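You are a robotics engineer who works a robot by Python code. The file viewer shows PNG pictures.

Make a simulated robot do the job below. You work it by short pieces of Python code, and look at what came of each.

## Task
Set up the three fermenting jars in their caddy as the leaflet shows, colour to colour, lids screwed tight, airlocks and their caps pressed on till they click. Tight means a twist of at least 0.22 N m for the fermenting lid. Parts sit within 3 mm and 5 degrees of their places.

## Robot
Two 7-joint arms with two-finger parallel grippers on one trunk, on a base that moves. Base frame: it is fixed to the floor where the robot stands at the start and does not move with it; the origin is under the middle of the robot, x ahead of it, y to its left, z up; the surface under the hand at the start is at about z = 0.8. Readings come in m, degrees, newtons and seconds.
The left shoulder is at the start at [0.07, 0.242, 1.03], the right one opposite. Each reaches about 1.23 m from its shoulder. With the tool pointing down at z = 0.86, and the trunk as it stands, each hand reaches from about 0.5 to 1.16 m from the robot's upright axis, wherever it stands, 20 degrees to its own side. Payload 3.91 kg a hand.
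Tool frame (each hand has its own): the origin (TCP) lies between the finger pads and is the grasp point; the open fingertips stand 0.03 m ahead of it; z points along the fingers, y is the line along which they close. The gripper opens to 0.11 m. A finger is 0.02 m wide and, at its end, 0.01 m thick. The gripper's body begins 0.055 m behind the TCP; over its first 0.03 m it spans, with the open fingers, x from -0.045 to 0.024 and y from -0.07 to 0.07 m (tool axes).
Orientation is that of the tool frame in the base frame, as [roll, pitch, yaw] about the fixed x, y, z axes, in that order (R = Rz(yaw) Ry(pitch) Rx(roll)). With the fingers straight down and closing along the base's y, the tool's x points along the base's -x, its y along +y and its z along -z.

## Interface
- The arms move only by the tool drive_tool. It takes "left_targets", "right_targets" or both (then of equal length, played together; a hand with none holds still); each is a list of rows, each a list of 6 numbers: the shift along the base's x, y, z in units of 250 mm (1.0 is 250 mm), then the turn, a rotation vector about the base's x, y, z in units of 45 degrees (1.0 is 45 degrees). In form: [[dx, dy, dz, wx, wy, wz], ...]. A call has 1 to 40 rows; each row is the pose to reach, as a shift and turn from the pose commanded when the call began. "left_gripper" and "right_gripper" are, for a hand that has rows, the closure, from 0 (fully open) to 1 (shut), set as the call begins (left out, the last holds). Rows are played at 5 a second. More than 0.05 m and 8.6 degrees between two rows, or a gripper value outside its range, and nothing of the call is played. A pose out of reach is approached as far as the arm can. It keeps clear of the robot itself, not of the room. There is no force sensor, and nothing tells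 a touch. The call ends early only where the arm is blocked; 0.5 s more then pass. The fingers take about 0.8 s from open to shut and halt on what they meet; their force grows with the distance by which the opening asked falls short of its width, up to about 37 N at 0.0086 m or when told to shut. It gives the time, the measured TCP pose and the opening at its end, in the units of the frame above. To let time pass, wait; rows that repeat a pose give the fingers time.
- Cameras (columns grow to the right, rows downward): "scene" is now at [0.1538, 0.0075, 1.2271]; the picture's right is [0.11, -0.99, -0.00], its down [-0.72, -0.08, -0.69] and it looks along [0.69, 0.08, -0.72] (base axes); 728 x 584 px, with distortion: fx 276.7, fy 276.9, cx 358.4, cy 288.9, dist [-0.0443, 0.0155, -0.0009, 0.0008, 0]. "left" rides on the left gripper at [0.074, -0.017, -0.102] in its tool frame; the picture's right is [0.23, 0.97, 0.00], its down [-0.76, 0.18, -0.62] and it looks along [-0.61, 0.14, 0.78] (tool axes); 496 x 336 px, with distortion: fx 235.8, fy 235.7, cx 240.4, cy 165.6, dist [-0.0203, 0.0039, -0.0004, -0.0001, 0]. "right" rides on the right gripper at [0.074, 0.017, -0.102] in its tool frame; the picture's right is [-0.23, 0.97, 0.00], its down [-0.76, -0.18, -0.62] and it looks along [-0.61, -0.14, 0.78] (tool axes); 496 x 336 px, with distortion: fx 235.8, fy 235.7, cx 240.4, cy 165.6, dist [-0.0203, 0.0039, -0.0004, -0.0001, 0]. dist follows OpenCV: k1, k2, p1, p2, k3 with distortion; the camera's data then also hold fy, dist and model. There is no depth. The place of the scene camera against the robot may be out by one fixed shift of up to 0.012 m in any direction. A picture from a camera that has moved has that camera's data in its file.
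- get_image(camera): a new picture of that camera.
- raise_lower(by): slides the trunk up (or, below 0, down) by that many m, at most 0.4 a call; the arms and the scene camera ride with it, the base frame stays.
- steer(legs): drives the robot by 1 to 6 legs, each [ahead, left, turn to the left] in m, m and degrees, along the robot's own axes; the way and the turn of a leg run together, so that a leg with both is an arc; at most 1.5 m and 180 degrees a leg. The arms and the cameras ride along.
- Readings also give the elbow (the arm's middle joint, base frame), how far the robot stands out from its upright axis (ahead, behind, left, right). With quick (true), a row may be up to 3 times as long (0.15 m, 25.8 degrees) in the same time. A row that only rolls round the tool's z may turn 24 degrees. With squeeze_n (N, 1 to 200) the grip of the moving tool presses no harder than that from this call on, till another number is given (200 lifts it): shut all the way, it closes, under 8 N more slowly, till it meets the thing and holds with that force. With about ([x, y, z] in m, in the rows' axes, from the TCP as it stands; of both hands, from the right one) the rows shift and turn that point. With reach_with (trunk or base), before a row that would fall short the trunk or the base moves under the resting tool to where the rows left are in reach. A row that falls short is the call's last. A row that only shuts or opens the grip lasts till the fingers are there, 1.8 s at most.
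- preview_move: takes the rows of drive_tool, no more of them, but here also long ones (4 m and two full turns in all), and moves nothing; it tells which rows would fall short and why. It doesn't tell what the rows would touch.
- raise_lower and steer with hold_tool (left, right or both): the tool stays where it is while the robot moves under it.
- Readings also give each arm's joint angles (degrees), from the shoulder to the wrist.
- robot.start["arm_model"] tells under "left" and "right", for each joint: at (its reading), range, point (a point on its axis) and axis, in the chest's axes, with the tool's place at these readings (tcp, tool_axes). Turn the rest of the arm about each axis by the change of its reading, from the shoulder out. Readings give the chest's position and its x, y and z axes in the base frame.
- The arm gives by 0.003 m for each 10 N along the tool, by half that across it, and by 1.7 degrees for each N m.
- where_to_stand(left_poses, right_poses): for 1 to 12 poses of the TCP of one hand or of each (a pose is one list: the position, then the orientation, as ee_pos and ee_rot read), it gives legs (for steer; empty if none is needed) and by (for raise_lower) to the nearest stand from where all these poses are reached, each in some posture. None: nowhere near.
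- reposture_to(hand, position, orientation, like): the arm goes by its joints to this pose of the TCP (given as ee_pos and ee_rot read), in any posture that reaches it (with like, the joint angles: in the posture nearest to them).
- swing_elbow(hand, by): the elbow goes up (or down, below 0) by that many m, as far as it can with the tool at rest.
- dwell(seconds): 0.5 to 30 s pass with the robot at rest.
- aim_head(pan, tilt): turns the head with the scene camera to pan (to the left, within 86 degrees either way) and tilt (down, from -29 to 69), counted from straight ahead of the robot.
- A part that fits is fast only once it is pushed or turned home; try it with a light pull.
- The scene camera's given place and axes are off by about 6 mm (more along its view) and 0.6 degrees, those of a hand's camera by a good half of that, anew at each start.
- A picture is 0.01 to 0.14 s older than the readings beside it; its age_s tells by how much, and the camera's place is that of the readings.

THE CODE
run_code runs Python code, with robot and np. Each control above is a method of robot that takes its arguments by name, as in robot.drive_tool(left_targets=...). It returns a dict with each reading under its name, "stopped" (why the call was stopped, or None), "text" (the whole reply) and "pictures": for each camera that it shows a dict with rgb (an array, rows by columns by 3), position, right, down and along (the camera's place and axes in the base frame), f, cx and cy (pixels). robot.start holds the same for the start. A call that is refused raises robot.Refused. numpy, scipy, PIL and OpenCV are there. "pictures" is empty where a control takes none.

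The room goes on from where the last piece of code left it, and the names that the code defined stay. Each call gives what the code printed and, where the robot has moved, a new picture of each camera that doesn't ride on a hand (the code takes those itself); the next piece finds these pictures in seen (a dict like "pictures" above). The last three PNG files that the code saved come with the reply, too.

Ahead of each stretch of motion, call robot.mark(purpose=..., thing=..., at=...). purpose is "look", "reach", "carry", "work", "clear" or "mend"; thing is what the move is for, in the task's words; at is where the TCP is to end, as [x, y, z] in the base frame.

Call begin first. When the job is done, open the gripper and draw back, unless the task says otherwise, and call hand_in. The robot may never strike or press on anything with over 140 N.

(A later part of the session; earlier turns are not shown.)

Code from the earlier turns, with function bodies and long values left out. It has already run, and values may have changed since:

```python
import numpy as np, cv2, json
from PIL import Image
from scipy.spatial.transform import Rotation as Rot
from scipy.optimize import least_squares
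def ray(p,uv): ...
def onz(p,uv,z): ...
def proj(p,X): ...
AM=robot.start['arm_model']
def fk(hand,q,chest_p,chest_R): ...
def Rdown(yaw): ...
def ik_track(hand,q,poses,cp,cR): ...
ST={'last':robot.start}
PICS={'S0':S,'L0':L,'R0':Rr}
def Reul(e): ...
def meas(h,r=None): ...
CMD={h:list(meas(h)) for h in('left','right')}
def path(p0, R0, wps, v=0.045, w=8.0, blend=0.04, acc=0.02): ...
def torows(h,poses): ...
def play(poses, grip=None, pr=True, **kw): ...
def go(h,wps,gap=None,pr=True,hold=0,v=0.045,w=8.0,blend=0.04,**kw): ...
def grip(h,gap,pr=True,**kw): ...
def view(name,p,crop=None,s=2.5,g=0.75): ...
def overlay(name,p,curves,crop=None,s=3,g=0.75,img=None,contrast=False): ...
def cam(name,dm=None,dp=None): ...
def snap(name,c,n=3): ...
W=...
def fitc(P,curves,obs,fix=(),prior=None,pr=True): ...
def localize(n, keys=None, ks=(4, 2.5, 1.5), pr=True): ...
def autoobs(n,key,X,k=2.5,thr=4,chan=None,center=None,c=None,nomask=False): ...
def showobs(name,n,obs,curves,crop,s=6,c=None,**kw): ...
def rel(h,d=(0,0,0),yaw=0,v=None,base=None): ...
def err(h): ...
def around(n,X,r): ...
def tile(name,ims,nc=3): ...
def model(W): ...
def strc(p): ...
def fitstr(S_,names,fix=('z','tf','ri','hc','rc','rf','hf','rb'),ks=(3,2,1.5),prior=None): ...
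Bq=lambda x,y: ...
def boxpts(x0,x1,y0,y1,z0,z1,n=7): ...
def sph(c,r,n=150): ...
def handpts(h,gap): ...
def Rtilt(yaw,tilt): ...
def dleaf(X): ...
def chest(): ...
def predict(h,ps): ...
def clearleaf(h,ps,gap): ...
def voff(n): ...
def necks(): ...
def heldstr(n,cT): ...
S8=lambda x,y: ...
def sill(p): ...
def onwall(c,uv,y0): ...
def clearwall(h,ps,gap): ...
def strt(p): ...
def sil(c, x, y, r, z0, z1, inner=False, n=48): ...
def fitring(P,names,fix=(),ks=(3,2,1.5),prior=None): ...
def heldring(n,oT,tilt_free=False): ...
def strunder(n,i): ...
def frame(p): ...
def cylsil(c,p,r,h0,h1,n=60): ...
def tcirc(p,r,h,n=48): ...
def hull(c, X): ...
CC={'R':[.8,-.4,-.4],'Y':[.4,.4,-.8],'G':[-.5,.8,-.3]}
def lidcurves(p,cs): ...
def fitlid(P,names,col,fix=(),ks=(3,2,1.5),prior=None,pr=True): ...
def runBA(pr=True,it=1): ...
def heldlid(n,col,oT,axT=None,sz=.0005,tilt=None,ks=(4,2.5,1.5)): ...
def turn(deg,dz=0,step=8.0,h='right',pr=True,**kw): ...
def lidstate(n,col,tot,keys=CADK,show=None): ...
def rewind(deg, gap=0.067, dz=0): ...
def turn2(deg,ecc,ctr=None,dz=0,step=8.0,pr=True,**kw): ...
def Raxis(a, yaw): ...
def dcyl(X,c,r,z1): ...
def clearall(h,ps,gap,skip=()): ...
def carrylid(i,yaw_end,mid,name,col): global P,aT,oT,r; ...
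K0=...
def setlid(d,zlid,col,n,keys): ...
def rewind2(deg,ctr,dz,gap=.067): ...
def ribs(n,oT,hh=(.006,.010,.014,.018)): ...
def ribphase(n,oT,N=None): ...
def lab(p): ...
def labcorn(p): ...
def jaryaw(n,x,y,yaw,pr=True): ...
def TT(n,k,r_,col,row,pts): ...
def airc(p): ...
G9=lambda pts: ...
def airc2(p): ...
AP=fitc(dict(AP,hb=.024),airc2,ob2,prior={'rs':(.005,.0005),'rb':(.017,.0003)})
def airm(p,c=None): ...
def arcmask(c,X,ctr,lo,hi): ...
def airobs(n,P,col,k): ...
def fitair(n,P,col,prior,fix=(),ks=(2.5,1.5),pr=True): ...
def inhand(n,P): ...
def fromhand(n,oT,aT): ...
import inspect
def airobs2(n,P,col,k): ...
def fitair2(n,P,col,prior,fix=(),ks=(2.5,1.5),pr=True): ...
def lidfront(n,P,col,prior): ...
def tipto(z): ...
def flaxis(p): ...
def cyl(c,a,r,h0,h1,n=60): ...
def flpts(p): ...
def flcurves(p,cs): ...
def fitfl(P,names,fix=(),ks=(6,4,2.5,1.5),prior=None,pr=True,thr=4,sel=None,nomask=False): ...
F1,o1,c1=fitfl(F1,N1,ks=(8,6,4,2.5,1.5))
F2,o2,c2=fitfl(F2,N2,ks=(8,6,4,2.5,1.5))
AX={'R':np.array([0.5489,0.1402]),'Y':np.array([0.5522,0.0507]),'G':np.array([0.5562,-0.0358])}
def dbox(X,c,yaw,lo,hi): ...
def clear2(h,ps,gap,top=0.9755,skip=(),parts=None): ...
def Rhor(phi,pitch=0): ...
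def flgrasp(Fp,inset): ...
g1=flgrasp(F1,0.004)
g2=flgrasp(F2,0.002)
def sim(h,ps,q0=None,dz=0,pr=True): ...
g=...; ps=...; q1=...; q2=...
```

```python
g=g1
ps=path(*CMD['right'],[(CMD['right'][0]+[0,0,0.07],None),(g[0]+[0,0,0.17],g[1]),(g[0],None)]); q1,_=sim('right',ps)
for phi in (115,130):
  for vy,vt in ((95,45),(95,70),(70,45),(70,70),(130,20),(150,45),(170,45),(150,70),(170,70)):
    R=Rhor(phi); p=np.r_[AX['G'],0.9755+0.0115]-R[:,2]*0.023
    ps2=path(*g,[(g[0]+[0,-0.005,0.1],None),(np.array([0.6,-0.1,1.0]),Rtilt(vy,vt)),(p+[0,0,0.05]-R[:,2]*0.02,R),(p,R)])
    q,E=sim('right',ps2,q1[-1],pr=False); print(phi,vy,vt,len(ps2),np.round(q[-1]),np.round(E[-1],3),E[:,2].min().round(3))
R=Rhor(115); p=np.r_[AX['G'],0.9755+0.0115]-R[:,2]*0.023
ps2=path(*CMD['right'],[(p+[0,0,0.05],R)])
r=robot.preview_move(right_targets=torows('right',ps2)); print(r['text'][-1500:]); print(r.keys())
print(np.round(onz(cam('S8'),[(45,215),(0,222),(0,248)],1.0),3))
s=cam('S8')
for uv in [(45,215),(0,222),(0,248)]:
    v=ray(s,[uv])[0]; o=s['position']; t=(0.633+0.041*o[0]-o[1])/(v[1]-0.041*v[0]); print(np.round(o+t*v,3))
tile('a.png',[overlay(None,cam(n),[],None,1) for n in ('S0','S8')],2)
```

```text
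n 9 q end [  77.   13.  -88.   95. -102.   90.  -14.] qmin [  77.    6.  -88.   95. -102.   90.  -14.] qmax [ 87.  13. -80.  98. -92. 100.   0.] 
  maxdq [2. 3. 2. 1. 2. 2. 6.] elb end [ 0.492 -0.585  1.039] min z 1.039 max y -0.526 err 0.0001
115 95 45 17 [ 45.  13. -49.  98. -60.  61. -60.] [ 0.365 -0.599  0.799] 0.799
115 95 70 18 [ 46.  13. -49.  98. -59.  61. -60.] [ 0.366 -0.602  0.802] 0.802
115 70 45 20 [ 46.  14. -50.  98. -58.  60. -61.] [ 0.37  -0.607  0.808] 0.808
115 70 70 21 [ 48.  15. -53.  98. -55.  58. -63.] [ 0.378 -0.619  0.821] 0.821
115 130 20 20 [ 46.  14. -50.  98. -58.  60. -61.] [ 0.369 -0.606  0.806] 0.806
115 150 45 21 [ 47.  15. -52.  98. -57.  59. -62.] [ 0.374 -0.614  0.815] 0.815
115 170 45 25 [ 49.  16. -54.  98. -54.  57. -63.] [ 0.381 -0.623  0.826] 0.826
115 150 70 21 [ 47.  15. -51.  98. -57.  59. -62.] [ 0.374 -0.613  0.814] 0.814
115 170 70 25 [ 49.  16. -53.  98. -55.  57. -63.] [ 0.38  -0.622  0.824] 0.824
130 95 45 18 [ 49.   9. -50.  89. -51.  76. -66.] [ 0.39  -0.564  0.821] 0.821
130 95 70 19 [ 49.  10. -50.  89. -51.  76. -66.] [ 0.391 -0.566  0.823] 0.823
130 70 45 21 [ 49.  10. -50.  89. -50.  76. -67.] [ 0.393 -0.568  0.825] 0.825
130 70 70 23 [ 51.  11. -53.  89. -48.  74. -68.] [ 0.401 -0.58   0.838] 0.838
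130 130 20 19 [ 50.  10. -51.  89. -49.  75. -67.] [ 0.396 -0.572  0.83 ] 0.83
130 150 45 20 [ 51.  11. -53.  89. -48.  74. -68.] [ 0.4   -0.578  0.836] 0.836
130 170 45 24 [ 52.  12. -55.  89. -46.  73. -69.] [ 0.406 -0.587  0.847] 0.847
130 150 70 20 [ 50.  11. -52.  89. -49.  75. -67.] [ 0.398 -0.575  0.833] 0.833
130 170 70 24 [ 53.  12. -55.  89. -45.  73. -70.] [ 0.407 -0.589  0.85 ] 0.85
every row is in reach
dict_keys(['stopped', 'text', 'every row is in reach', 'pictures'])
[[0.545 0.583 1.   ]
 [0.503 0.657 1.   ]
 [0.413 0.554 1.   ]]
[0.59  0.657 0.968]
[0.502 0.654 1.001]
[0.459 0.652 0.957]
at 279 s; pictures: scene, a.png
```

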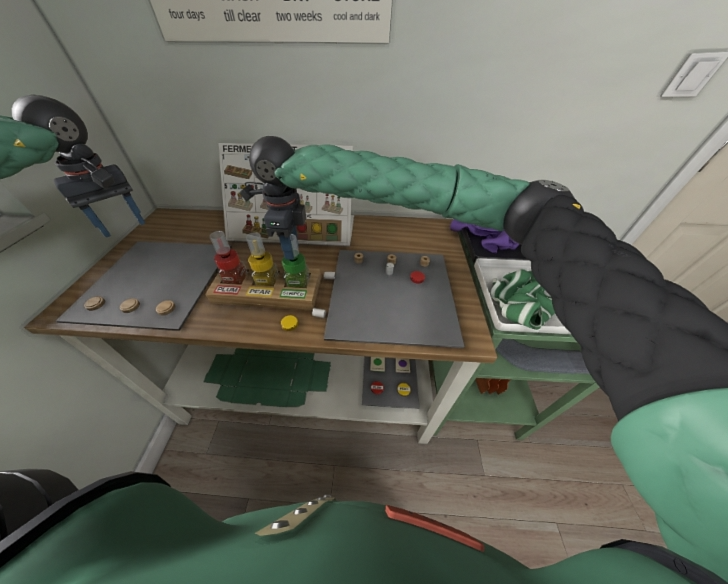

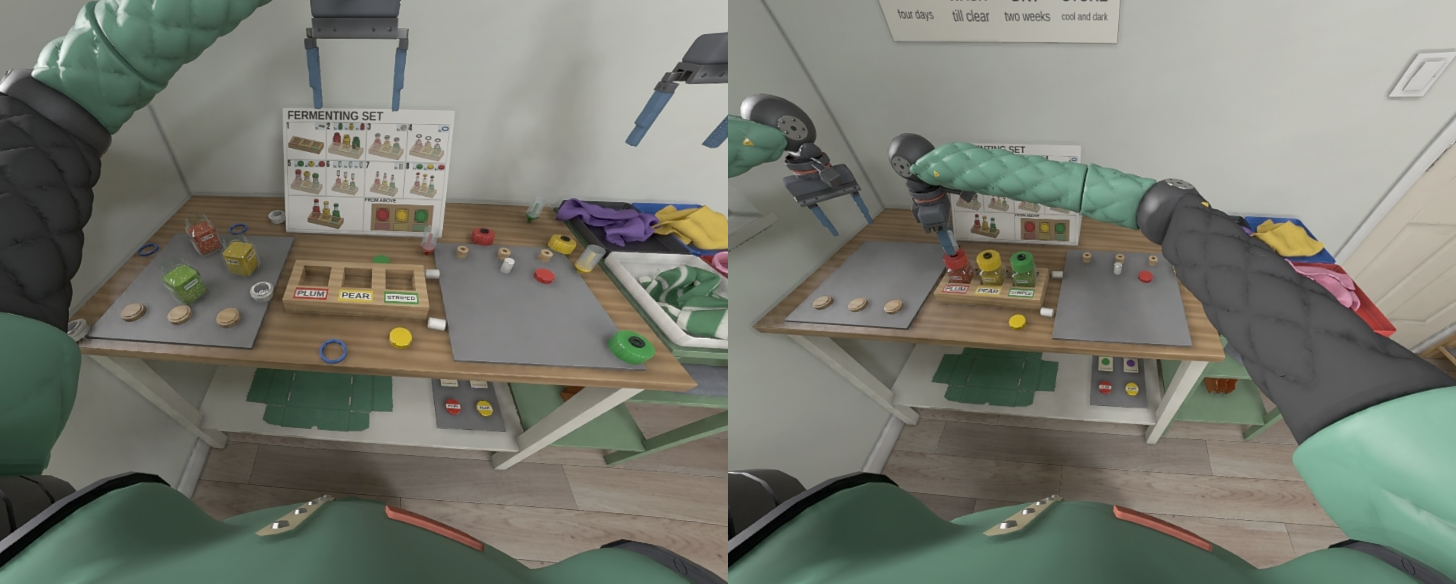

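```python
OFF={'right':np.array([.011,-.003,-.007]),'left':np.array([.011,-.003,-.007])}
def fkh(h,q):
    c,R=chest(); p,Rm,pts,ax=fk(h,np.array(q,float),c,R); return p+OFF[h],Rm,pts
for h in ('left','right'):
    c,R=chest(); OFF[h]=meas(h)[0]-fk(h,np.array(ST['last'][h+'_joint angles']),c,R)[0]
print(OFF)
def ik_elb(h,p,R,q0,ez):
    rng=np.array(AM[h]['range'])
    def f(q):
        a,Rm,pts=fkh(h,q); return np.r_[(a-p)*1e3,np.degrees(Rot.from_matrix(Rm@R.T).as_rotvec())*5,(pts[3][2]-ez)*100,(q-q0)*0.002]
    s=least_squares(f,np.clip(q0,rng[:,0]+1,rng[:,1]-1),bounds=(rng[:,0]+.5,rng[:,1]-.5)); return s.x,np.linalg.norm(s.fun[:6])
def jline(h,qa,qb,n=20):
    o=[fkh(h,qa+(qb-qa)*t) for t in np.linspace(0,1,n)]; return [(a,R) for a,R,_ in o],np.array([x[2][3] for x in o])
lift=(np.array([0.62,-0.115,0.99]),g1[1])
qa,_=sim('right',path(*g1,[(g1[0]+[0,-0.003,0.08],None),lift]),q1[-1]); qa=qa[-1]
for phi in (100,115,130):
    R=Rhor(phi); p=np.r_[AX['G'],0.9755+0.0115]-R[:,2]*0.023
    qb,e=ik_elb('right',p+[0,0,0.045],R,np.array([75,15,-85,100,-20,50,-85.]),1.07)
    ps,E=jline('right',qa,qb); print(phi,np.round(qb),round(e,3),'elb',np.round(E[-1],3),E[:,2].min().round(3))
    print(np.round(np.array([a for a,_ in ps[::3]]),3)); clear2('right',ps,0.021)
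```

```text
{'right': array([ 0.0091, -0.0028, -0.0085]), 'left': array([ 0.01  , -0.0016, -0.0067])}
  n 6 q end [ 85.  14. -81.  96. -93.  98. -14.] qmin [  78.   13.  -87.   95. -102.   91.  -14.] qmax [ 85.  14. -81.  97. -93.  98. -13.] 
  maxdq [2. 0. 2. 1. 2. 2. 0.] elb end [ 0.501 -0.596  1.12 ] min z 1.045 max y -0.586 err 0.0001
100 [ 80.  28. -90. 107.  -3.  21. -97.] 0.0 elb [ 0.455 -0.725  1.07 ] 1.07
[[ 0.618 -0.115  0.989]
 [ 0.574 -0.094  0.975]
 [ 0.536 -0.076  0.979]
 [ 0.512 -0.061  0.996]
 [ 0.507 -0.051  1.017]
 [ 0.521 -0.049  1.033]
 [ 0.549 -0.054  1.035]]
   body [('airG', 39.4), ('lidG', 80.1), ('airY', 100.7)]
   cam [('airG', 96.7), ('airY', 119.2), ('lidG', 157.0)]
   wrist [('airG', 93.1), ('lidG', 131.8), ('jarG', 151.5)]
   fing [('airG', 0.0), ('lidG', 28.7), ('jarG', 56.6)]
115 [ 80.  25. -90.  99.  -6.  41. -94.] 0.0 elb [ 0.467 -0.696  1.07 ] 1.07
[[ 0.618 -0.115  0.989]
 [ 0.582 -0.1    0.973]
 [ 0.55  -0.086  0.973]
 [ 0.529 -0.073  0.984]
 [ 0.523 -0.063  1.002]
 [ 0.532 -0.057  1.019]
 [ 0.555 -0.056  1.031]]
   body [('airG', 48.9), ('lidG', 77.4), ('jarG', 98.2)]
   cam [('airG', 94.0), ('airY', 117.9), ('lidG', 154.0)]
   wrist [('airG', 94.4), ('lidG', 130.8), ('jarG', 147.4)]
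   fing [('airG', 0.0), ('lidG', 26.9), ('jarG', 54.3)]
130 [ 80.  20. -89.  91.  -7.  60. -93.] 0.0 elb [ 0.482 -0.653  1.07 ] 1.07
[[ 0.618 -0.115  0.989]
 [ 0.587 -0.104  0.973]
 [ 0.561 -0.092  0.97 ]
 [ 0.542 -0.08   0.978]
 [ 0.535 -0.069  0.993]
 [ 0.542 -0.06   1.011]
 [ 0.562 -0.054  1.027]]
   body [('airG', 54.1), ('lidG', 75.5), ('jarG', 94.5)]
   cam [('airG', 90.7), ('airY', 114.8), ('lidG', 150.3)]
   wrist [('airG', 94.3), ('leaf', 117.1), ('lidG', 129.7)]
   fing [('airG', 0.0), ('lidG', 25.9), ('jarG', 52.7)]
at 279 s; pictures: none, as the robot has not moved
```

```python
def sim(h,ps,q0=None,dz=0,pr=True):
    c,R=chest(); c=c+[0,0,dz]; o=ik_track(h,ST['last'][h+'_joint angles'] if q0 is None else q0,[(p-OFF[h],Rm) for p,Rm in ps],c,R)
    q=np.array([a[0] for a in o]); E=np.array([a[1] for a in o])
    if pr: print('  n',len(ps),'q end',np.round(q[-1]),'qmin',np.round(q.min(0)),'qmax',np.round(q.max(0)),'\n  maxdq',np.round(np.abs(np.diff(q,axis=0)).max(0)),'elb end',np.round(E[-1],3),'min z',E[:,2].min().round(3),'max y',E[:,1].max().round(3),'err',round(max(a[2] for a in o),4))
    return q,E
lift=(np.array([0.635,-0.15,0.99]),g1[1])
qa,_=sim('right',path(*g1,[(g1[0]+[0,-0.003,0.06],None),lift]),q1[-1]); qa=qa[-1]
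for phi,bk,up in ((120,0.04,0.04),(120,0.0,0.08)):
    R=Rhor(phi); p=np.r_[AX['G'],0.9755+0.0115]-R[:,2]*0.023
    qb,e=ik_elb('right',p+[0,0,up]-R[:,2]*bk,R,np.array([75,15,-85,100,-20,50,-85.]),1.07)
    ps,E=jline('right',qa,qb); print(phi,np.round(qb),round(e,3),'elb',np.round(E[-1],3),E[:,2].min().round(3))
    print(np.round(np.array([a for a,_ in ps[::3]]),3)); clear2('right',ps,0.021)
g=g2
ps=path(*CMD['left'],[(np.array([0.49,0.15,1.07]),Rdown(335)),(g[0]+[0,0,0.17],g[1]),(g[0],None)]); q2,_=sim('left',ps)
for phi in (-100,-115):
    R=Rhor(phi); p=np.r_[AX['R'],0.9755+0.0115]-R[:,2]*0.023
    ps2=path(*g,[(g[0]+[-0.005,-0.005,0.17],None),(np.array([0.47,0.05,1.05]),Rtilt(-10,0)),(np.array([0.51,0.15,1.05]),Rtilt(phi+20,45)),(p+[0,0,0.04]-R[:,2]*0.01,R),(p,R)])
    print('R',phi); sim('left',ps2,q2[-1]); clear2('left',ps2[3:],0.021)
print(np.round([PICS[n]['rd']['left_elbow'] for n in PICS if n[0]=='L' and 'rd' in PICS[n]][::3],2))
```

```text
n 6 q end [ 85.  17. -81.  97. -93.  98. -16.] qmin [  78.   13.  -87.   95. -102.   91.  -16.] qmax [ 85.  17. -81.  97. -93.  98. -14.] 
  maxdq [2. 2. 2. 1. 2. 2. 1.] elb end [ 0.495 -0.626  1.122] min z 1.046 max y -0.586 err 0.0001
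120 [ 80.  26. -89.  95.  -7.  51. -94.] 0.0 elb [ 0.464 -0.705  1.07 ] 1.07
[[ 0.635 -0.15   0.99 ]
 [ 0.602 -0.136  0.974]
 [ 0.574 -0.123  0.971]
 [ 0.555 -0.11   0.979]
 [ 0.548 -0.1    0.994]
 [ 0.556 -0.092  1.011]
 [ 0.578 -0.09   1.024]]
   body [('airG', 78.0), ('lidG', 101.0), ('jarG', 113.4)]
   cam [('airG', 102.3), ('airY', 143.4), ('lidG', 157.8)]
   wrist [('airG', 125.3), ('leaf', 155.0), ('lidG', 155.5)]
   fing [('airG', 14.1), ('lidG', 42.7), ('jarG', 66.4)]
120 [ 80.  24. -85.  97. -10.  47. -88.] 0.0 elb [ 0.472 -0.684  1.07 ] 1.07
[[ 0.635 -0.15   0.99 ]
 [ 0.6   -0.129  0.98 ]
 [ 0.57  -0.109  0.983]
 [ 0.548 -0.09   0.997]
 [ 0.538 -0.075  1.018]
 [ 0.542 -0.064  1.042]
 [ 0.559 -0.057  1.062]]
   body [('airG', 70.0), ('lidG', 104.3), ('jarG', 123.4)]
   cam [('airG', 108.0), ('airY', 144.1), ('lidG', 164.4)]
   wrist [('airG', 120.2), ('lidG', 156.5), ('leaf', 170.3)]
   fing [('airG', 8.1), ('lidG', 46.4), ('jarG', 71.8)]
  n 33 q end [  93.   50. -110.  129.  -99.   76.  164.] qmin [  93.   50. -110.  109.  -99.   76. -103.] qmax [108.  85. -96. 131. -80.  98. 164.] 
  maxdq [ 3.  2.  2.  1.  5.  2. 10.] elb end [0.347 0.375 1.159] min z 1.159 max y 0.521 err 0.0002
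R -100
  n 35 q end [  83.   78.  -99.  100.   -1.   77. -105.] qmin [  83.   50. -109.  100.  -98.   63. -105.] qmax [107.  86. -93. 132.  -1.  93. 164.] 
  maxdq [ 3.  3.  2.  3.  9.  4. 12.] elb end [0.118 0.506 1.124] min z 1.124 max y 0.522 err 0.0002
   body [('airG', 57.3), ('lidR', 57.5), ('airR', 61.0)]
   cam [('airG', 104.5), ('airY', 115.9), ('airR', 120.6)]
   wrist [('airR', 98.9), ('lidR', 105.8), ('airG', 115.1)]
   fing [('airR', 1.5), ('airG', 51.9), ('airY', 61.9)]
R -115
  n 36 q end [  81.   72.  -96.   94.   -5.   92. -104.] qmin [  81.   50. -109.   94.  -98.   71. -104.] qmax [107.  84. -92. 132.  -4.  93. 164.] 
  maxdq [ 3.  2.  2.  4.  8.  4. 11.] elb end [0.168 0.488 1.114] min z 1.114 max y 0.518 err 0.0002
   body [('lidR', 57.5), ('airG', 59.7), ('airR', 61.0)]
   cam [('airG', 106.8), ('airY', 118.0), ('airR', 120.6)]
   wrist [('airR', 98.9), ('lidR', 105.8), ('jarR', 115.7)]
   fing [('airR', 1.5), ('airG', 51.8), ('airY', 58.3)]
[[ 0.53  0.5   1.13]
 [ 0.1   0.5   1.15]
 [ 0.24  0.45  1.13]
 [ 0.15  0.49  1.15]
 [ 0.18  0.48  1.13]
 [ 0.3   0.4   1.1 ]
 [ 0.08  0.51  1.12]
 [ 0.17  0.48  1.12]
 [ 0.28  0.41  1.07]
 [-0.12  0.51  1.17]
 [ 0.37  0.34  1.22]
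 [ 0.14  0.49  1.14]
 [ 0.3   0.4   1.19]
 [ 0.26  0.44  1.14]
 [ 0.15  0.49  1.15]
 [ 0.19  0.47  1.18]]
at 279 s; pictures: none, as the robot has not moved
```

```python
p0=CMD['right'][0].copy()
robot.mark(purpose='clear',thing='green airlock',at=[p0[0],p0[1],1.02])
grip('right',0.046,pr=False)
g1=flgrasp(F1,0.0035)
hv=g1[0]+[0,-0.001,0.047]
wps=[(np.r_[p0[:2],1.03],None),(np.r_[hv[0],hv[1]-0.003,1.02],g1[1]),(hv,None,0.03)]
ps=path(*CMD['right'],wps,blend=0.02); print(len(ps)); 
dense=path(*CMD['right'],wps,blend=0.02,v=0.005); clear2('right',[a for a in dense if np.linalg.norm(a[0][:2]-p0[:2])>0.002],0.046)
robot.mark(purpose='reach',thing='float',at=list(g1[0]))
r=play({'right':ps})
snap('R57','right'); view('a.png',PICS['R57'],s=2.5)
```

```text
NOTE ["right joints allow a turn about the tool's z of: [170.0, -170.0]"]
10
   body [('airG', 23.9), ('lidG', 25.8), ('jarG', 52.1)]
   cam [('airG', 25.5), ('airY', 54.8), ('lidG', 59.2)]
   wrist [('airG', 34.0), ('lidG', 73.8), ('jarG', 95.6)]
   fing [('caddy', 12.2), ('airG', 19.1), ('jarG', 30.8)]
right n 10 t 282.0 pos [ 0.6111 -0.1007  0.8806] err mm [-0.7 -0.7  0.1] deg [-0.24  0.38 -0.24] gap 0.046 
   q [80.1, 12.8, -86.2, 95.5, -99.7, 92.4, -13.3] elb [0.4947, -0.5941, 1.0605] out [0.77, 0.27, 0.863, 0.391]
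NOTE ["right joints allow a turn about the tool's z of: [190.0, -150.0]"]
at 282 s; pictures: scene, a.png
```

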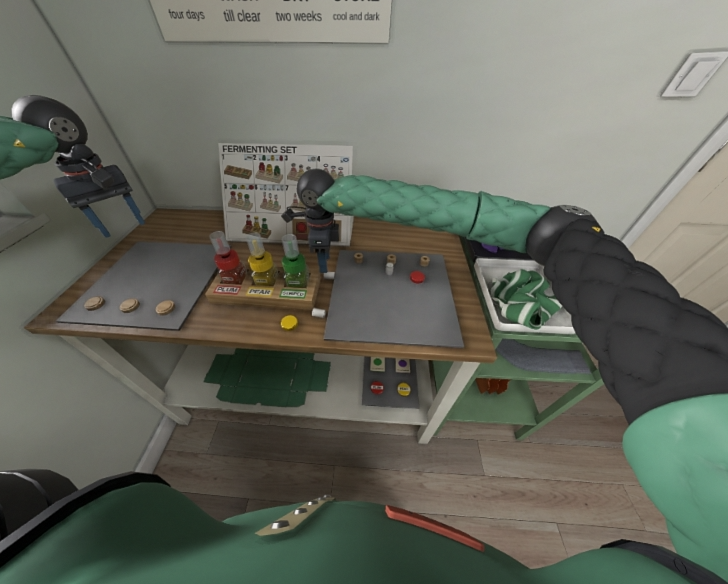

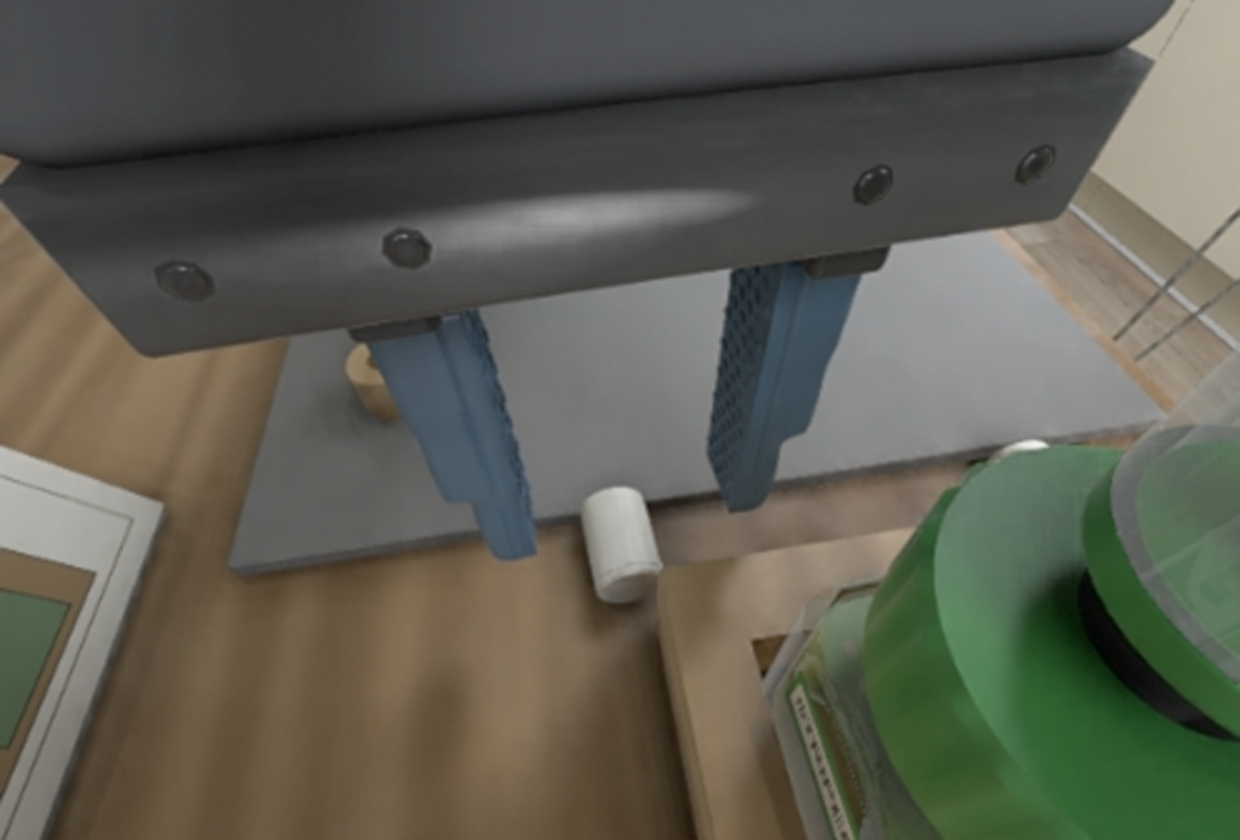

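```python
localize('R57',['cF','cR','nF','nL','nN'])
F1b,o1,c1=fitfl(dict(F1,el=0),['R57'],fix=('r','L','el','z'),ks=(3,2,1.5))
print(voff('R57'))
tg=flgrasp(F1b,0.0035)[0]+voff('R57'); print(tg,CMD['right'][0])
showobs('a.png','R57',o1,[c1['R57']],around('R57',np.array([F1['x'],F1['y'],F1['z']]),60),6);
```

```text
R57 edges 32 rms 0.3 dp [ 0.18 -0.03  0.39] [-0.02 -0.02 -0.01] tool (array([ 0.6116, -0.1012,  0.8804]), array([-179.6975,    0.1818,   95.0967]))
x=0.6128(0.0001) y=-0.1101(0.0001) az=94.9805(0.3396) rms 0.27
[0.0002 0.0012 0.0001]
[ 0.612  -0.0976  0.8336] [ 0.6118 -0.1     0.8805]
at 282 s; pictures: a.png
```

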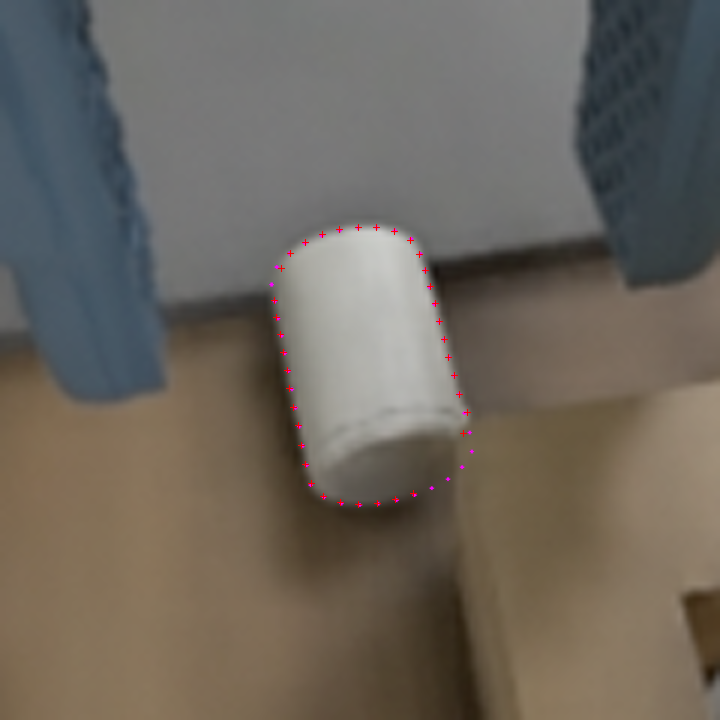

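```python
r=go('right',[(np.array([0.612,-0.0985,0.8336]),Rdown(95.2),0.018)],gap=0.032)
snap('R58','right'); localize('R58',['cF','cR','nF','nL','nN'])
t,R=cam('R58')['tool']; print(R.T@(np.array([F1b['x'],F1b['y'],F1b['z']])-t))
view('a.png',PICS['R58'],s=2.5)
```

```text
right n 4 t 283.2 pos [ 0.6122 -0.0998  0.8351] err mm [ 0.2 -1.3  1.5] deg [-0.18 -0.22  0.  ] gap 0.0324 
   q [77.7, 12.6, -88.3, 94.4, -102.7, 89.7, -13.7] elb [0.4938, -0.5933, 1.0399] out [0.77, 0.27, 0.863, 0.388]
NOTE ["right joints allow a turn about the tool's z of: [200.0, -150.0]"]
R58 edges 14 rms 0.28 dp [ 0.01 -0.16  0.07] [ 0.01 -0.05 -0.06] tool (array([ 0.6122, -0.0997,  0.8342]), array([179.7235,   0.2109,  95.1748]))
[-0.0103 -0.0005  0.024 ]
at 283 s; pictures: scene, a.png
```

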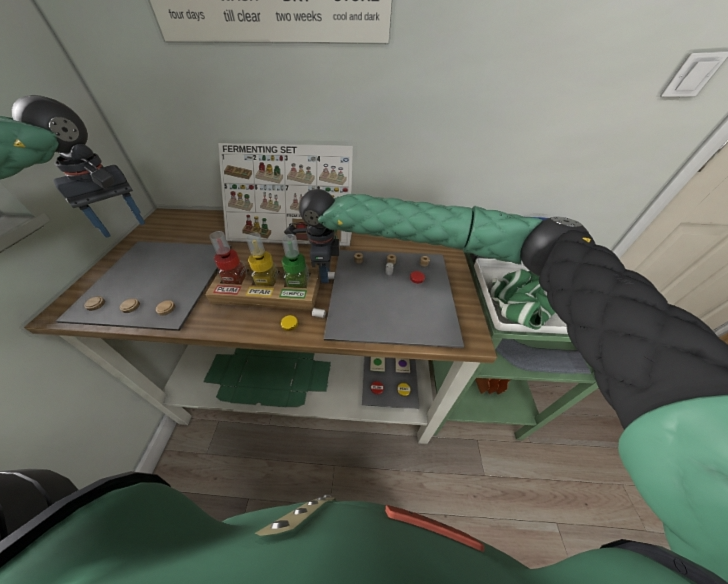

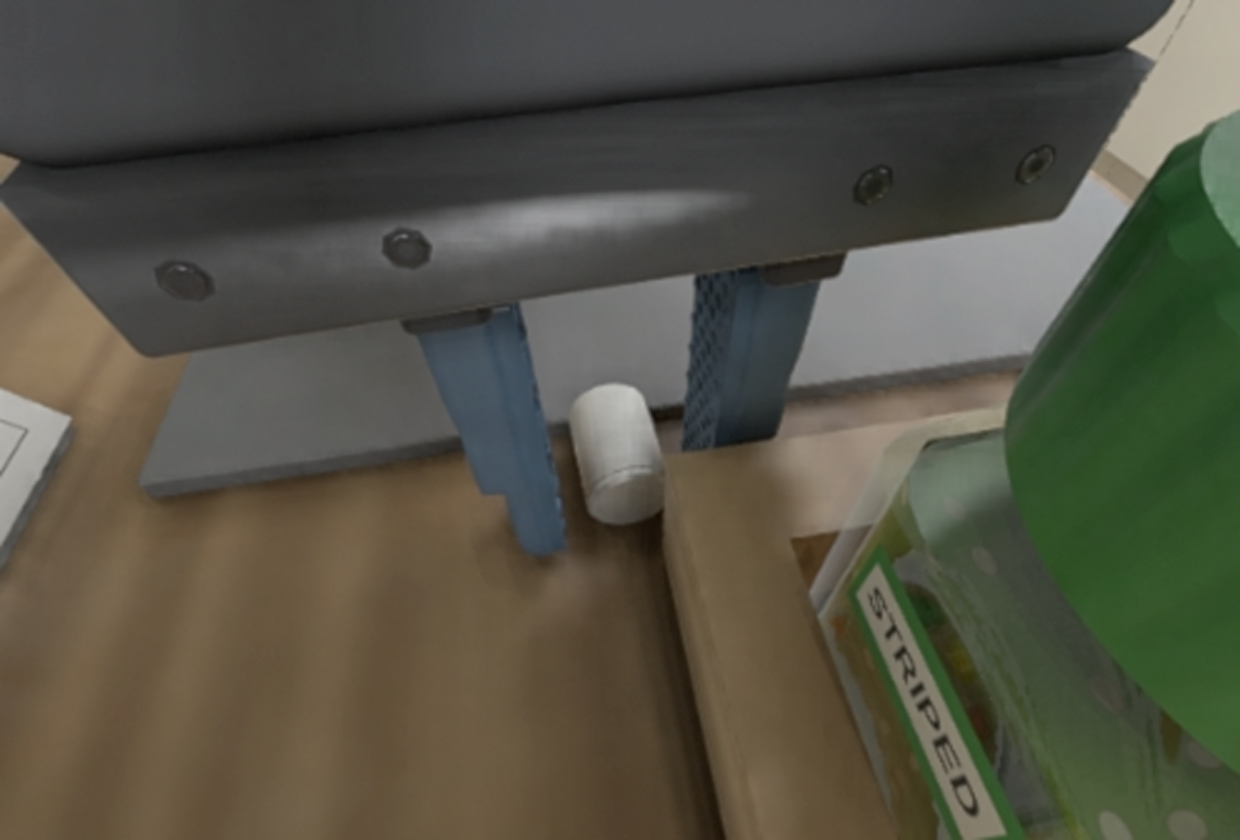

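```python
r=play({'right':[rel('right',(0,0.0004,-0.0005))]},{'right':1.0},squeeze_n=7)
assert 0.018<r['right_finger_gap']<0.023
snap('R59','right')
p0=CMD['right'][0].copy()
Rp=Rhor(120); pf=np.r_[AX['G'],0.9755+0.0115]-Rp[:,2]*0.0235
robot.mark(purpose='carry',thing='float',at=list(pf))
r=go('right',[(p0+[0.001,-0.003,0.045],None,0.025),(np.array([0.64,-0.165,1.0]),None)],blend=0.02)
snap('R60','right')
tile('a.png',[overlay(None,cam(n),[],(170,110,330,250),4.5) for n in ('R59','R60')],2)
```

```text
right n 1 t 284.5 pos [ 0.6131 -0.1002  0.8322] err mm [ 1.1 -2.1 -0.9] deg [-0.22  0.18 -0.  ] gap 0.0202 
   q [77.7, 12.6, -88.3, 94.2, -102.5, 89.7, -13.9] elb [0.4937, -0.5909, 1.0414] out [0.771, 0.27, 0.863, 0.388]
NOTE ["right joints allow a turn about the tool's z of: [200.0, -150.0]"]
right n 7 t 286.3 pos [ 0.641  -0.164   1.0014] err mm [1.  1.  1.4] deg [-0.12  0.19 -0.  ] gap 0.0202 
   q [86.6, 18.4, -81.0, 97.2, -92.6, 98.1, -17.1] elb [0.4911, -0.6447, 1.126] out [0.799, 0.27, 0.862, 0.451]
NOTE ["right joints allow a turn about the tool's z of: [190.0, -150.0]"]
at 286 s; pictures: scene, a.png
```

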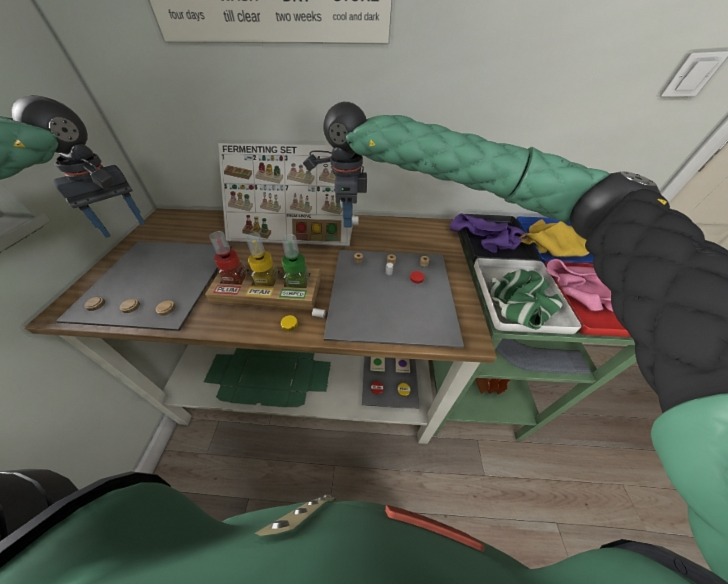

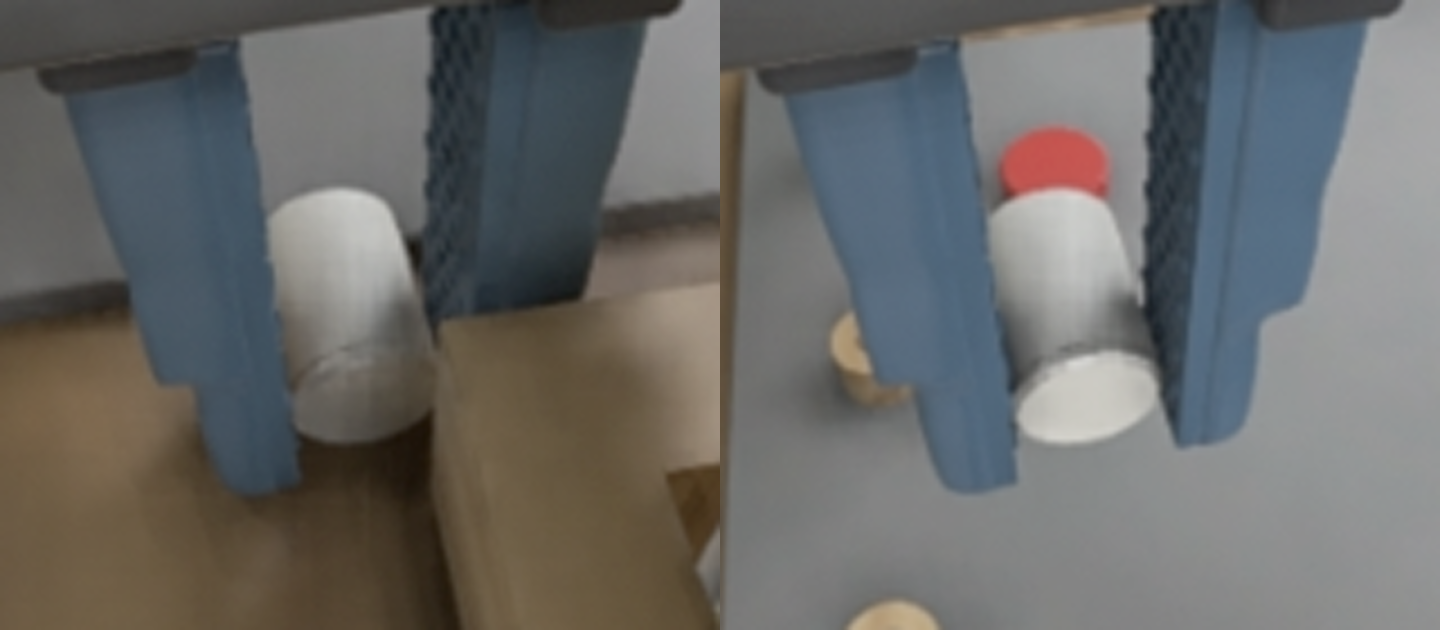

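```python
def flhand(n,P,prior,ks=(3,2,1.5),sel=None,pr=True):
    # P: tool-frame params x,y,z (centre), az, el (axis toward the closed end in tool frame)
    c=cam(n); t,R=c['tool']
    def cv(p):
        o,tt,t2=flpts(p); X=np.vstack([o,tt,t2])@R.T+t; return {'s':hull(c,X)}
    for k in ks:
        o=autoobs(n,'s',cv(P)['s'],k,5,[0.7,0.6,0.4],nomask=True); pts=o[2]
        if sel: pts=pts[sel(pts)]
        ob=[(n,'s',pts)]; P=fitc(P,cv,ob,fix=('r','L'),prior=prior,pr=pr and k==ks[-1])
    return P,ob,cv(P)
H1=dict(x=-0.0105,y=0,z=0.023,az=0,el=0,r=0.0105,L=0.0297)
H1,ob,cv=flhand('R60',H1,dict(az=(0,0.5),el=(0,0.5),z=(0.0228,0.0006),y=(0,0.0004)))
showobs('a.png','R60',ob,[cv['s']],(210,130,290,230),9)
qa=np.array(ST['last']['right_joint angles'])
pre=pf+[0,0,0.04]-Rp[:,2]*0.05
qb,e=ik_elb('right',pre,Rp,np.array([75,15,-85,100,-20,50,-85.]),1.08)
ps,E=jline('right',qa,qb); print(np.round(qb),round(e,3),'elb',np.round(E[-1],3),E[:,2].min().round(3)); clear2('right',ps,0.021)
print(pre,Rot.from_matrix(Rp).as_euler('xyz',degrees=True)); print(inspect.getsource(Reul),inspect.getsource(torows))
```

```text
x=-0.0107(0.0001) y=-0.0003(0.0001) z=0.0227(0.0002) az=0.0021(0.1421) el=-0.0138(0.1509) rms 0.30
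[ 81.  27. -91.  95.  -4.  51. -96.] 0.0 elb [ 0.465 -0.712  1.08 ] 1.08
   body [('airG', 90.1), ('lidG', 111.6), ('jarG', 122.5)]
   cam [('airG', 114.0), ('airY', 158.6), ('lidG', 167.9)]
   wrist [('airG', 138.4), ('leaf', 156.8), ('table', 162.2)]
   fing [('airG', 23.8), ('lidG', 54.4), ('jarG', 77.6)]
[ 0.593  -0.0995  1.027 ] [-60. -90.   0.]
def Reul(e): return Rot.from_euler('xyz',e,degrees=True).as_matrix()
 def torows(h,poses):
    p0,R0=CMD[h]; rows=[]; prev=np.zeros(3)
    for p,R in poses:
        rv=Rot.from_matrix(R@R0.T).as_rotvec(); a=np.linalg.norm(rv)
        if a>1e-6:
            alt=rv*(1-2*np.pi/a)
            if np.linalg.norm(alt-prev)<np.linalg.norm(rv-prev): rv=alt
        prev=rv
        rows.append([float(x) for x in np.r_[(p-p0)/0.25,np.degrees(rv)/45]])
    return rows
at 286 s; pictures: a.png
```

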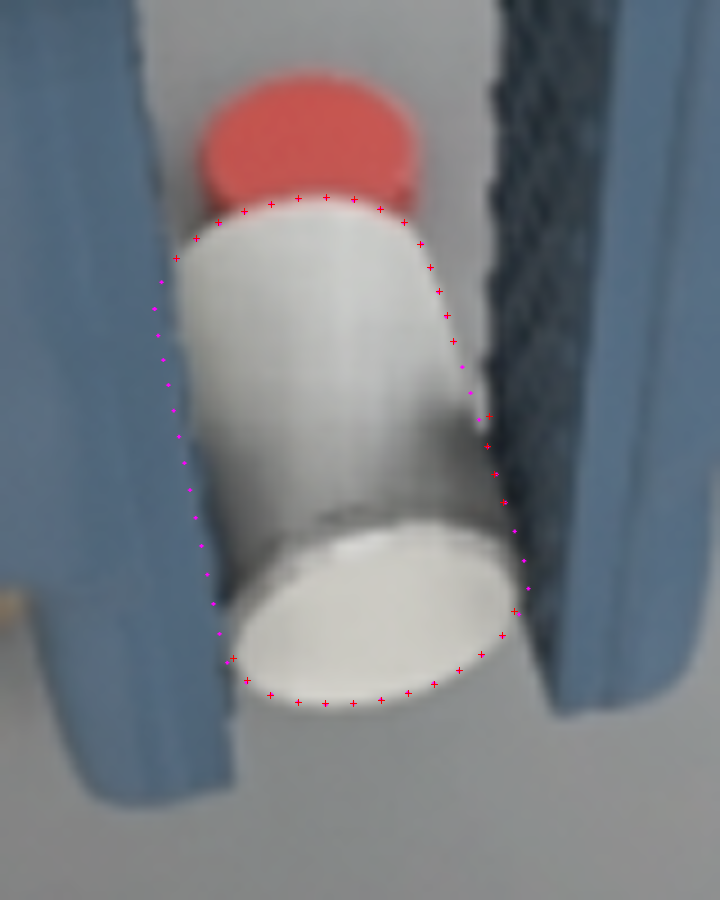

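```python
eul=[-60.0,-90.0,0.0]; assert np.abs(Reul(eul)-Rp).max()<1e-6
r=robot.reposture_to(hand='right',position=[float(v) for v in pre],orientation=eul,like=[float(v) for v in qb]); ST['last']=r
print(r['text'][:1200],r['stopped'])
CMD['right']=[pre.copy(),Rp.copy()]
print(err('right'),np.degrees(Rot.from_matrix(meas('right')[1]@Rp.T).as_rotvec()))
snap('R61','right'); view('a.png',PICS['R61'],s=2.5)
```

```text
t: 289.7
left_ee_pos: [0.5308, 0.3604, 1.0191]
left_ee_rot: [179.9, 0.2, -130.1]
left_finger_gap: 0.0636
left_joint angles: [104.5, 85.8, -98.2, 108.3, -87.6, 95.2, -107.4]
left_elbow: [0.046, 0.5146, 1.1692]
right_ee_pos: [0.594, -0.0986, 1.0286]
right_ee_rot: [-142.2, -89.7, 82.1]
right_finger_gap: 0.0202
right_joint angles: [82.5, 26.4, -92.7, 94.8, -3.1, 51.3, -97.2]
right_elbow: [0.4658, -0.7165, 1.0853]
trunk travel left (down, up): [-0.598, 0.342]
robot x, y, heading: [-0.0992, -0.2665, -0.2]
stands out: [0.847, 0.27, 0.862, 0.525]
chest position: [-0.0905, -0.2625, 1.1526]
chest axes: [[1.0, -0.0023, -0.0087], [0.0023, 1.0, -0.0038], [0.0087, 0.0038, 1.0]]
head pan, tilt: [6.5, 45.7] None
[1.05   0.8529 1.6   ] [-0.2972  0.041  -0.1   ]
at 290 s; pictures: scene, a.png
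```

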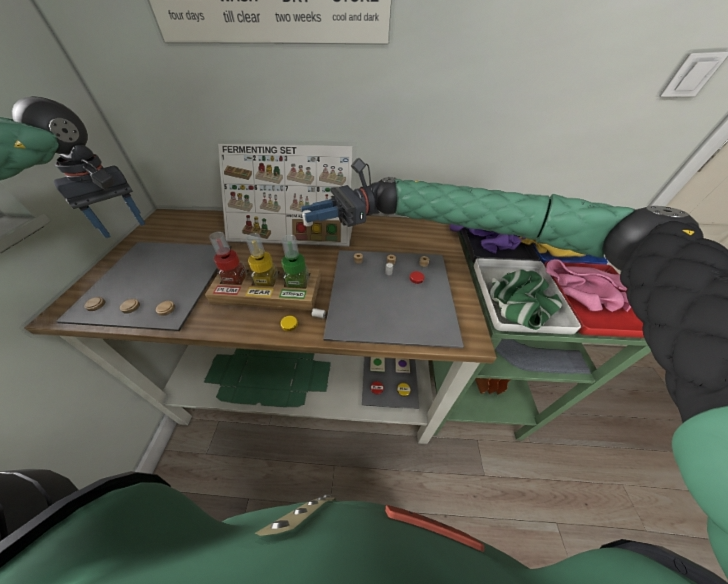

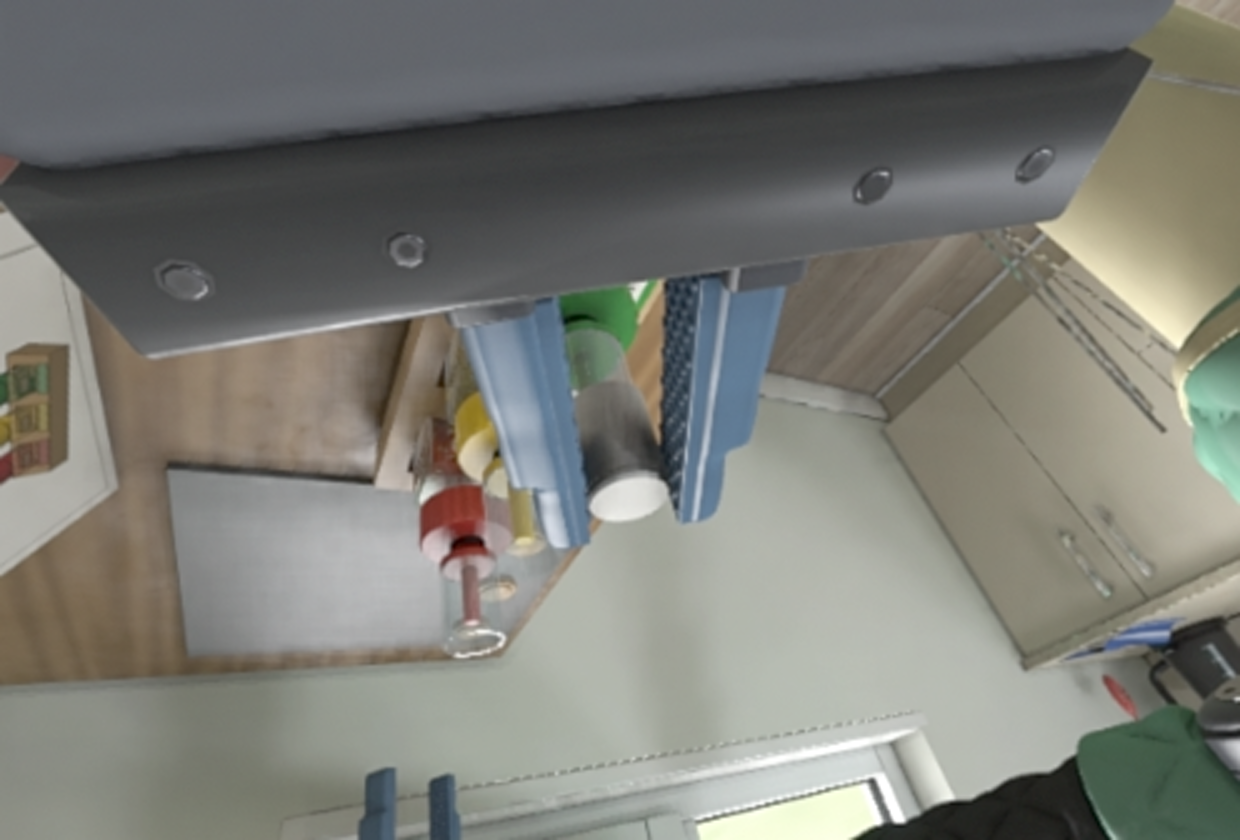

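```python
hv=np.r_[AX['G'],0.9755+0.005+0.0256]-Rp[:,2]*H1['z']-np.array([0.001,0.0005,0.001])
r=go('right',[(hv+[0,0,0.012]-Rp[:,2]*0.005,None),(hv,None,0.012)],blend=0.01)
snap('R62','right')
def up(n,crop,s,curves=(),obs=(),**kw):
    im=showobs(None,n,list(obs),list(curves),crop,s,**kw); return np.ascontiguousarray(im[::-1,::-1])
tile('a.png',[up('R61',(150,150,250,280),7),up('R62',(150,100,330,290),5)],2)
```

```text
right n 4 t 291.0 pos [ 0.5667 -0.0552  1.0049] err mm [ 0.1  0.8 -0.2] deg [-0.3   0.02 -0.1 ] gap 0.0202 
   q [80.9, 23.2, -93.1, 95.8, -3.9, 46.9, -98.1] elb [0.4765, -0.687, 1.0704] out [0.819, 0.27, 0.862, 0.494]
NOTE ["right joints allow a turn about the tool's z of: [310.0, -110.0]"]
at 291 s; pictures: scene, a.png
```

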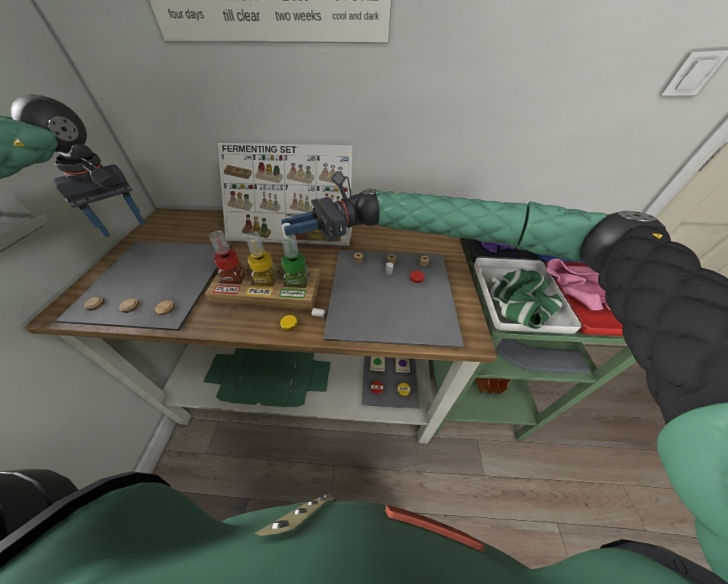

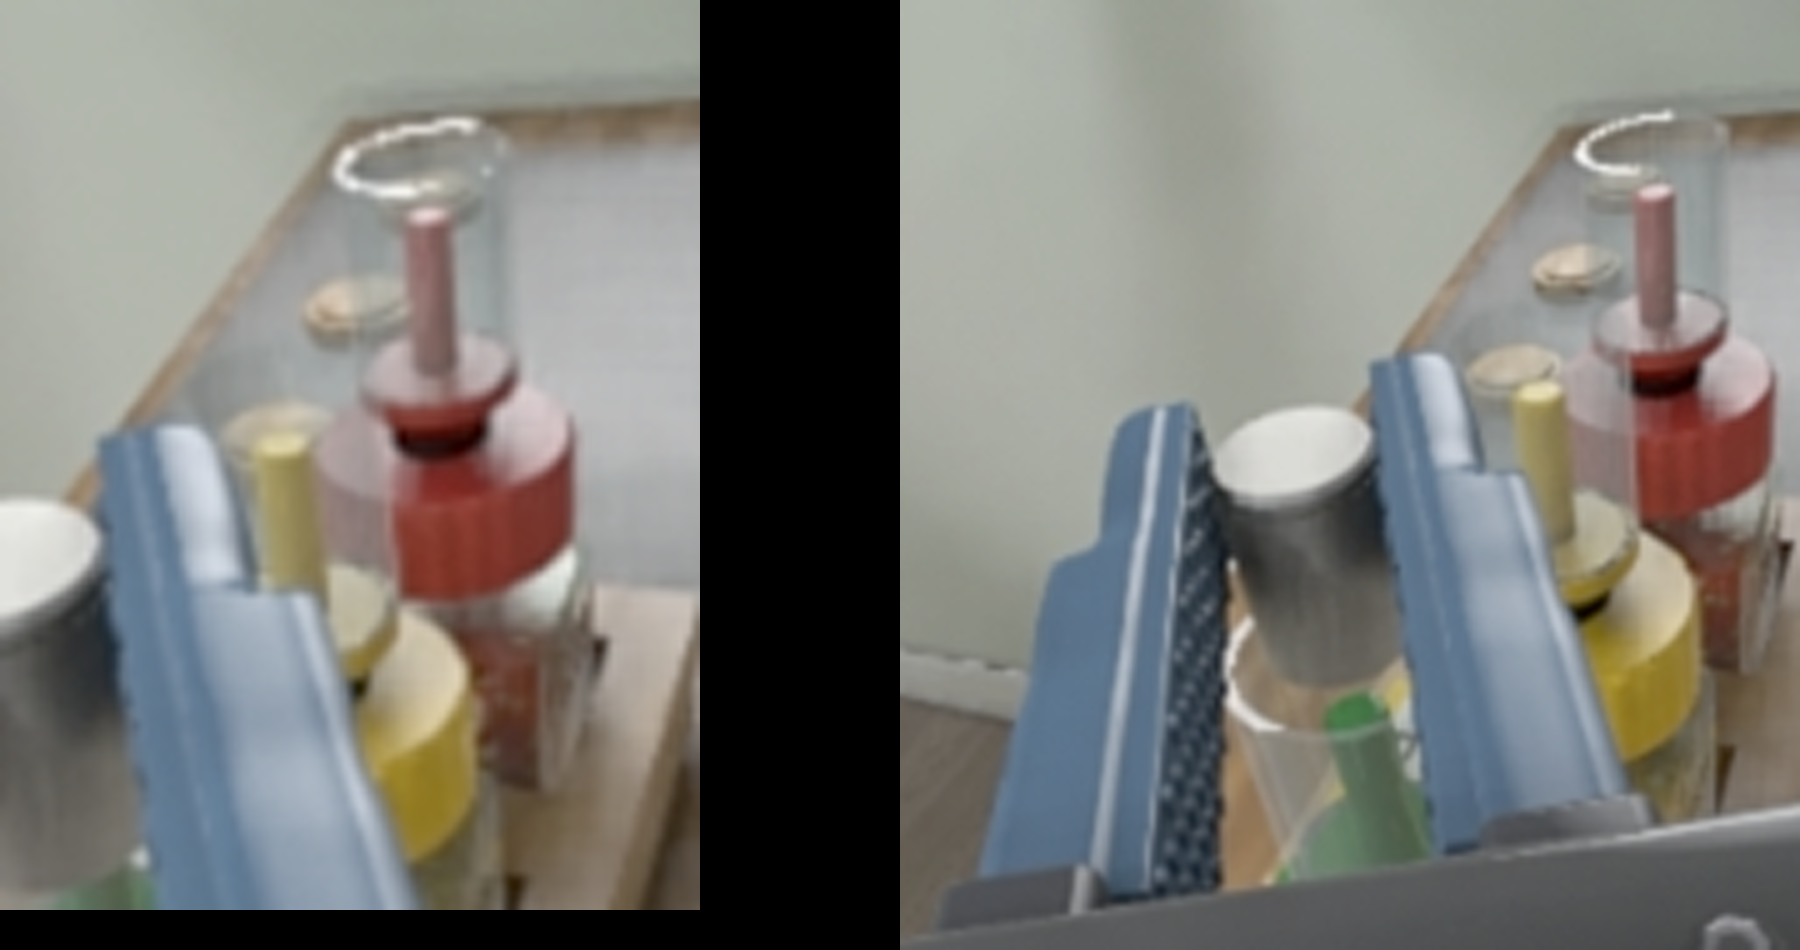

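```python
print(list(model(W).keys()))
localize('R62',K0+['cF'])
n='R62'; c=cam(n); t,R=c['tool']
ims=[]
def tubefit(n,P,col,prior=None,fix=('ax','ay','z')):
    c=cam(n)
    cv=lambda p:{'t':hull(c,np.vstack([tcirc(p,AP['rt'],AP['hb']+0.004,40),tcirc(p,AP['rt'],AP['ht']-0.0006,40),tcirc(p,AP['rt']-0.0006,AP['ht'],40)]))}
    for k in (4,2.5,1.5):
        o=autoobs(n,'t',cv(P)['t'],k,3,CC[col],nomask=True); Rl,ol=frame(P); top=proj(c,ol+Rl[:,2]*AP['ht']); low=proj(c,ol+Rl[:,2]*(AP['ht']-0.018))
        pts=o[2]; pts=pts[np.linalg.norm(pts-top,axis=1)<np.linalg.norm(low-top)]
        ob=[(n,'t',pts)]; P=fitc(P,cv,ob,fix=fix,prior=prior,pr=k==1.5)
    return P,ob,cv(P)
T={}; cvs=[]; obs=[]
for k in 'GYR':
    T[k],ob,cv=tubefit(n,dict(x=AX[k][0],y=AX[k][1],z=0.9033,ax=0,ay=0),k); cvs+=[cv['t'],airm(T[k])['rim']]; obs+=ob
fl=[X@R.T+t for X in flpts(H1)]
print('float bottom',fl[0][:-1].mean(0),'top',fl[2][:-1].mean(0))
Image.fromarray(up(n,(150,100,330,290),6,cvs+fl[:2],obs)).save('a.png')
```

```text
['p0F', 'p0R', 'p0N', 'p0L', 'l0F', 'l0R', 'l0N', 'l0L', 'p1F', 'p1R', 'p1N', 'p1L', 'l1F', 'l1R', 'l1N', 'l1L', 'p2F', 'p2R', 'p2N', 'p2L', 'l2F', 'l2R', 'l2N', 'l2L', 'cF', 'cR', 'cN', 'cL', 'mF', 'mR', 'mN', 'mL', 'nF', 'nR', 'nN', 'nL', 'i0F', 'i0R', 'i0N', 'i0L', 'i1F', 'i1R', 'i1N', 'i1L', 'i2F', 'i2R', 'i2N', 'i2L']
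R62 edges 25 rms 0.44 dp [-2.05 -0.43  0.37] [-0.04  0.1   0.07] tool (array([ 0.565 , -0.0562,  1.0052]), array([-119.5315,  -89.6638,   59.4656]))
x=0.5520(0.0001) y=-0.0355(0.0001) rms 0.20
x=0.5484(0.0001) y=0.0520(0.0003) rms 0.23
x=0.5456(0.0002) y=0.1411(0.0004) rms 0.17
float bottom [ 0.5534 -0.0368  0.9796] top [ 0.5535 -0.0366  1.0093]
at 291 s; pictures: a.png
```

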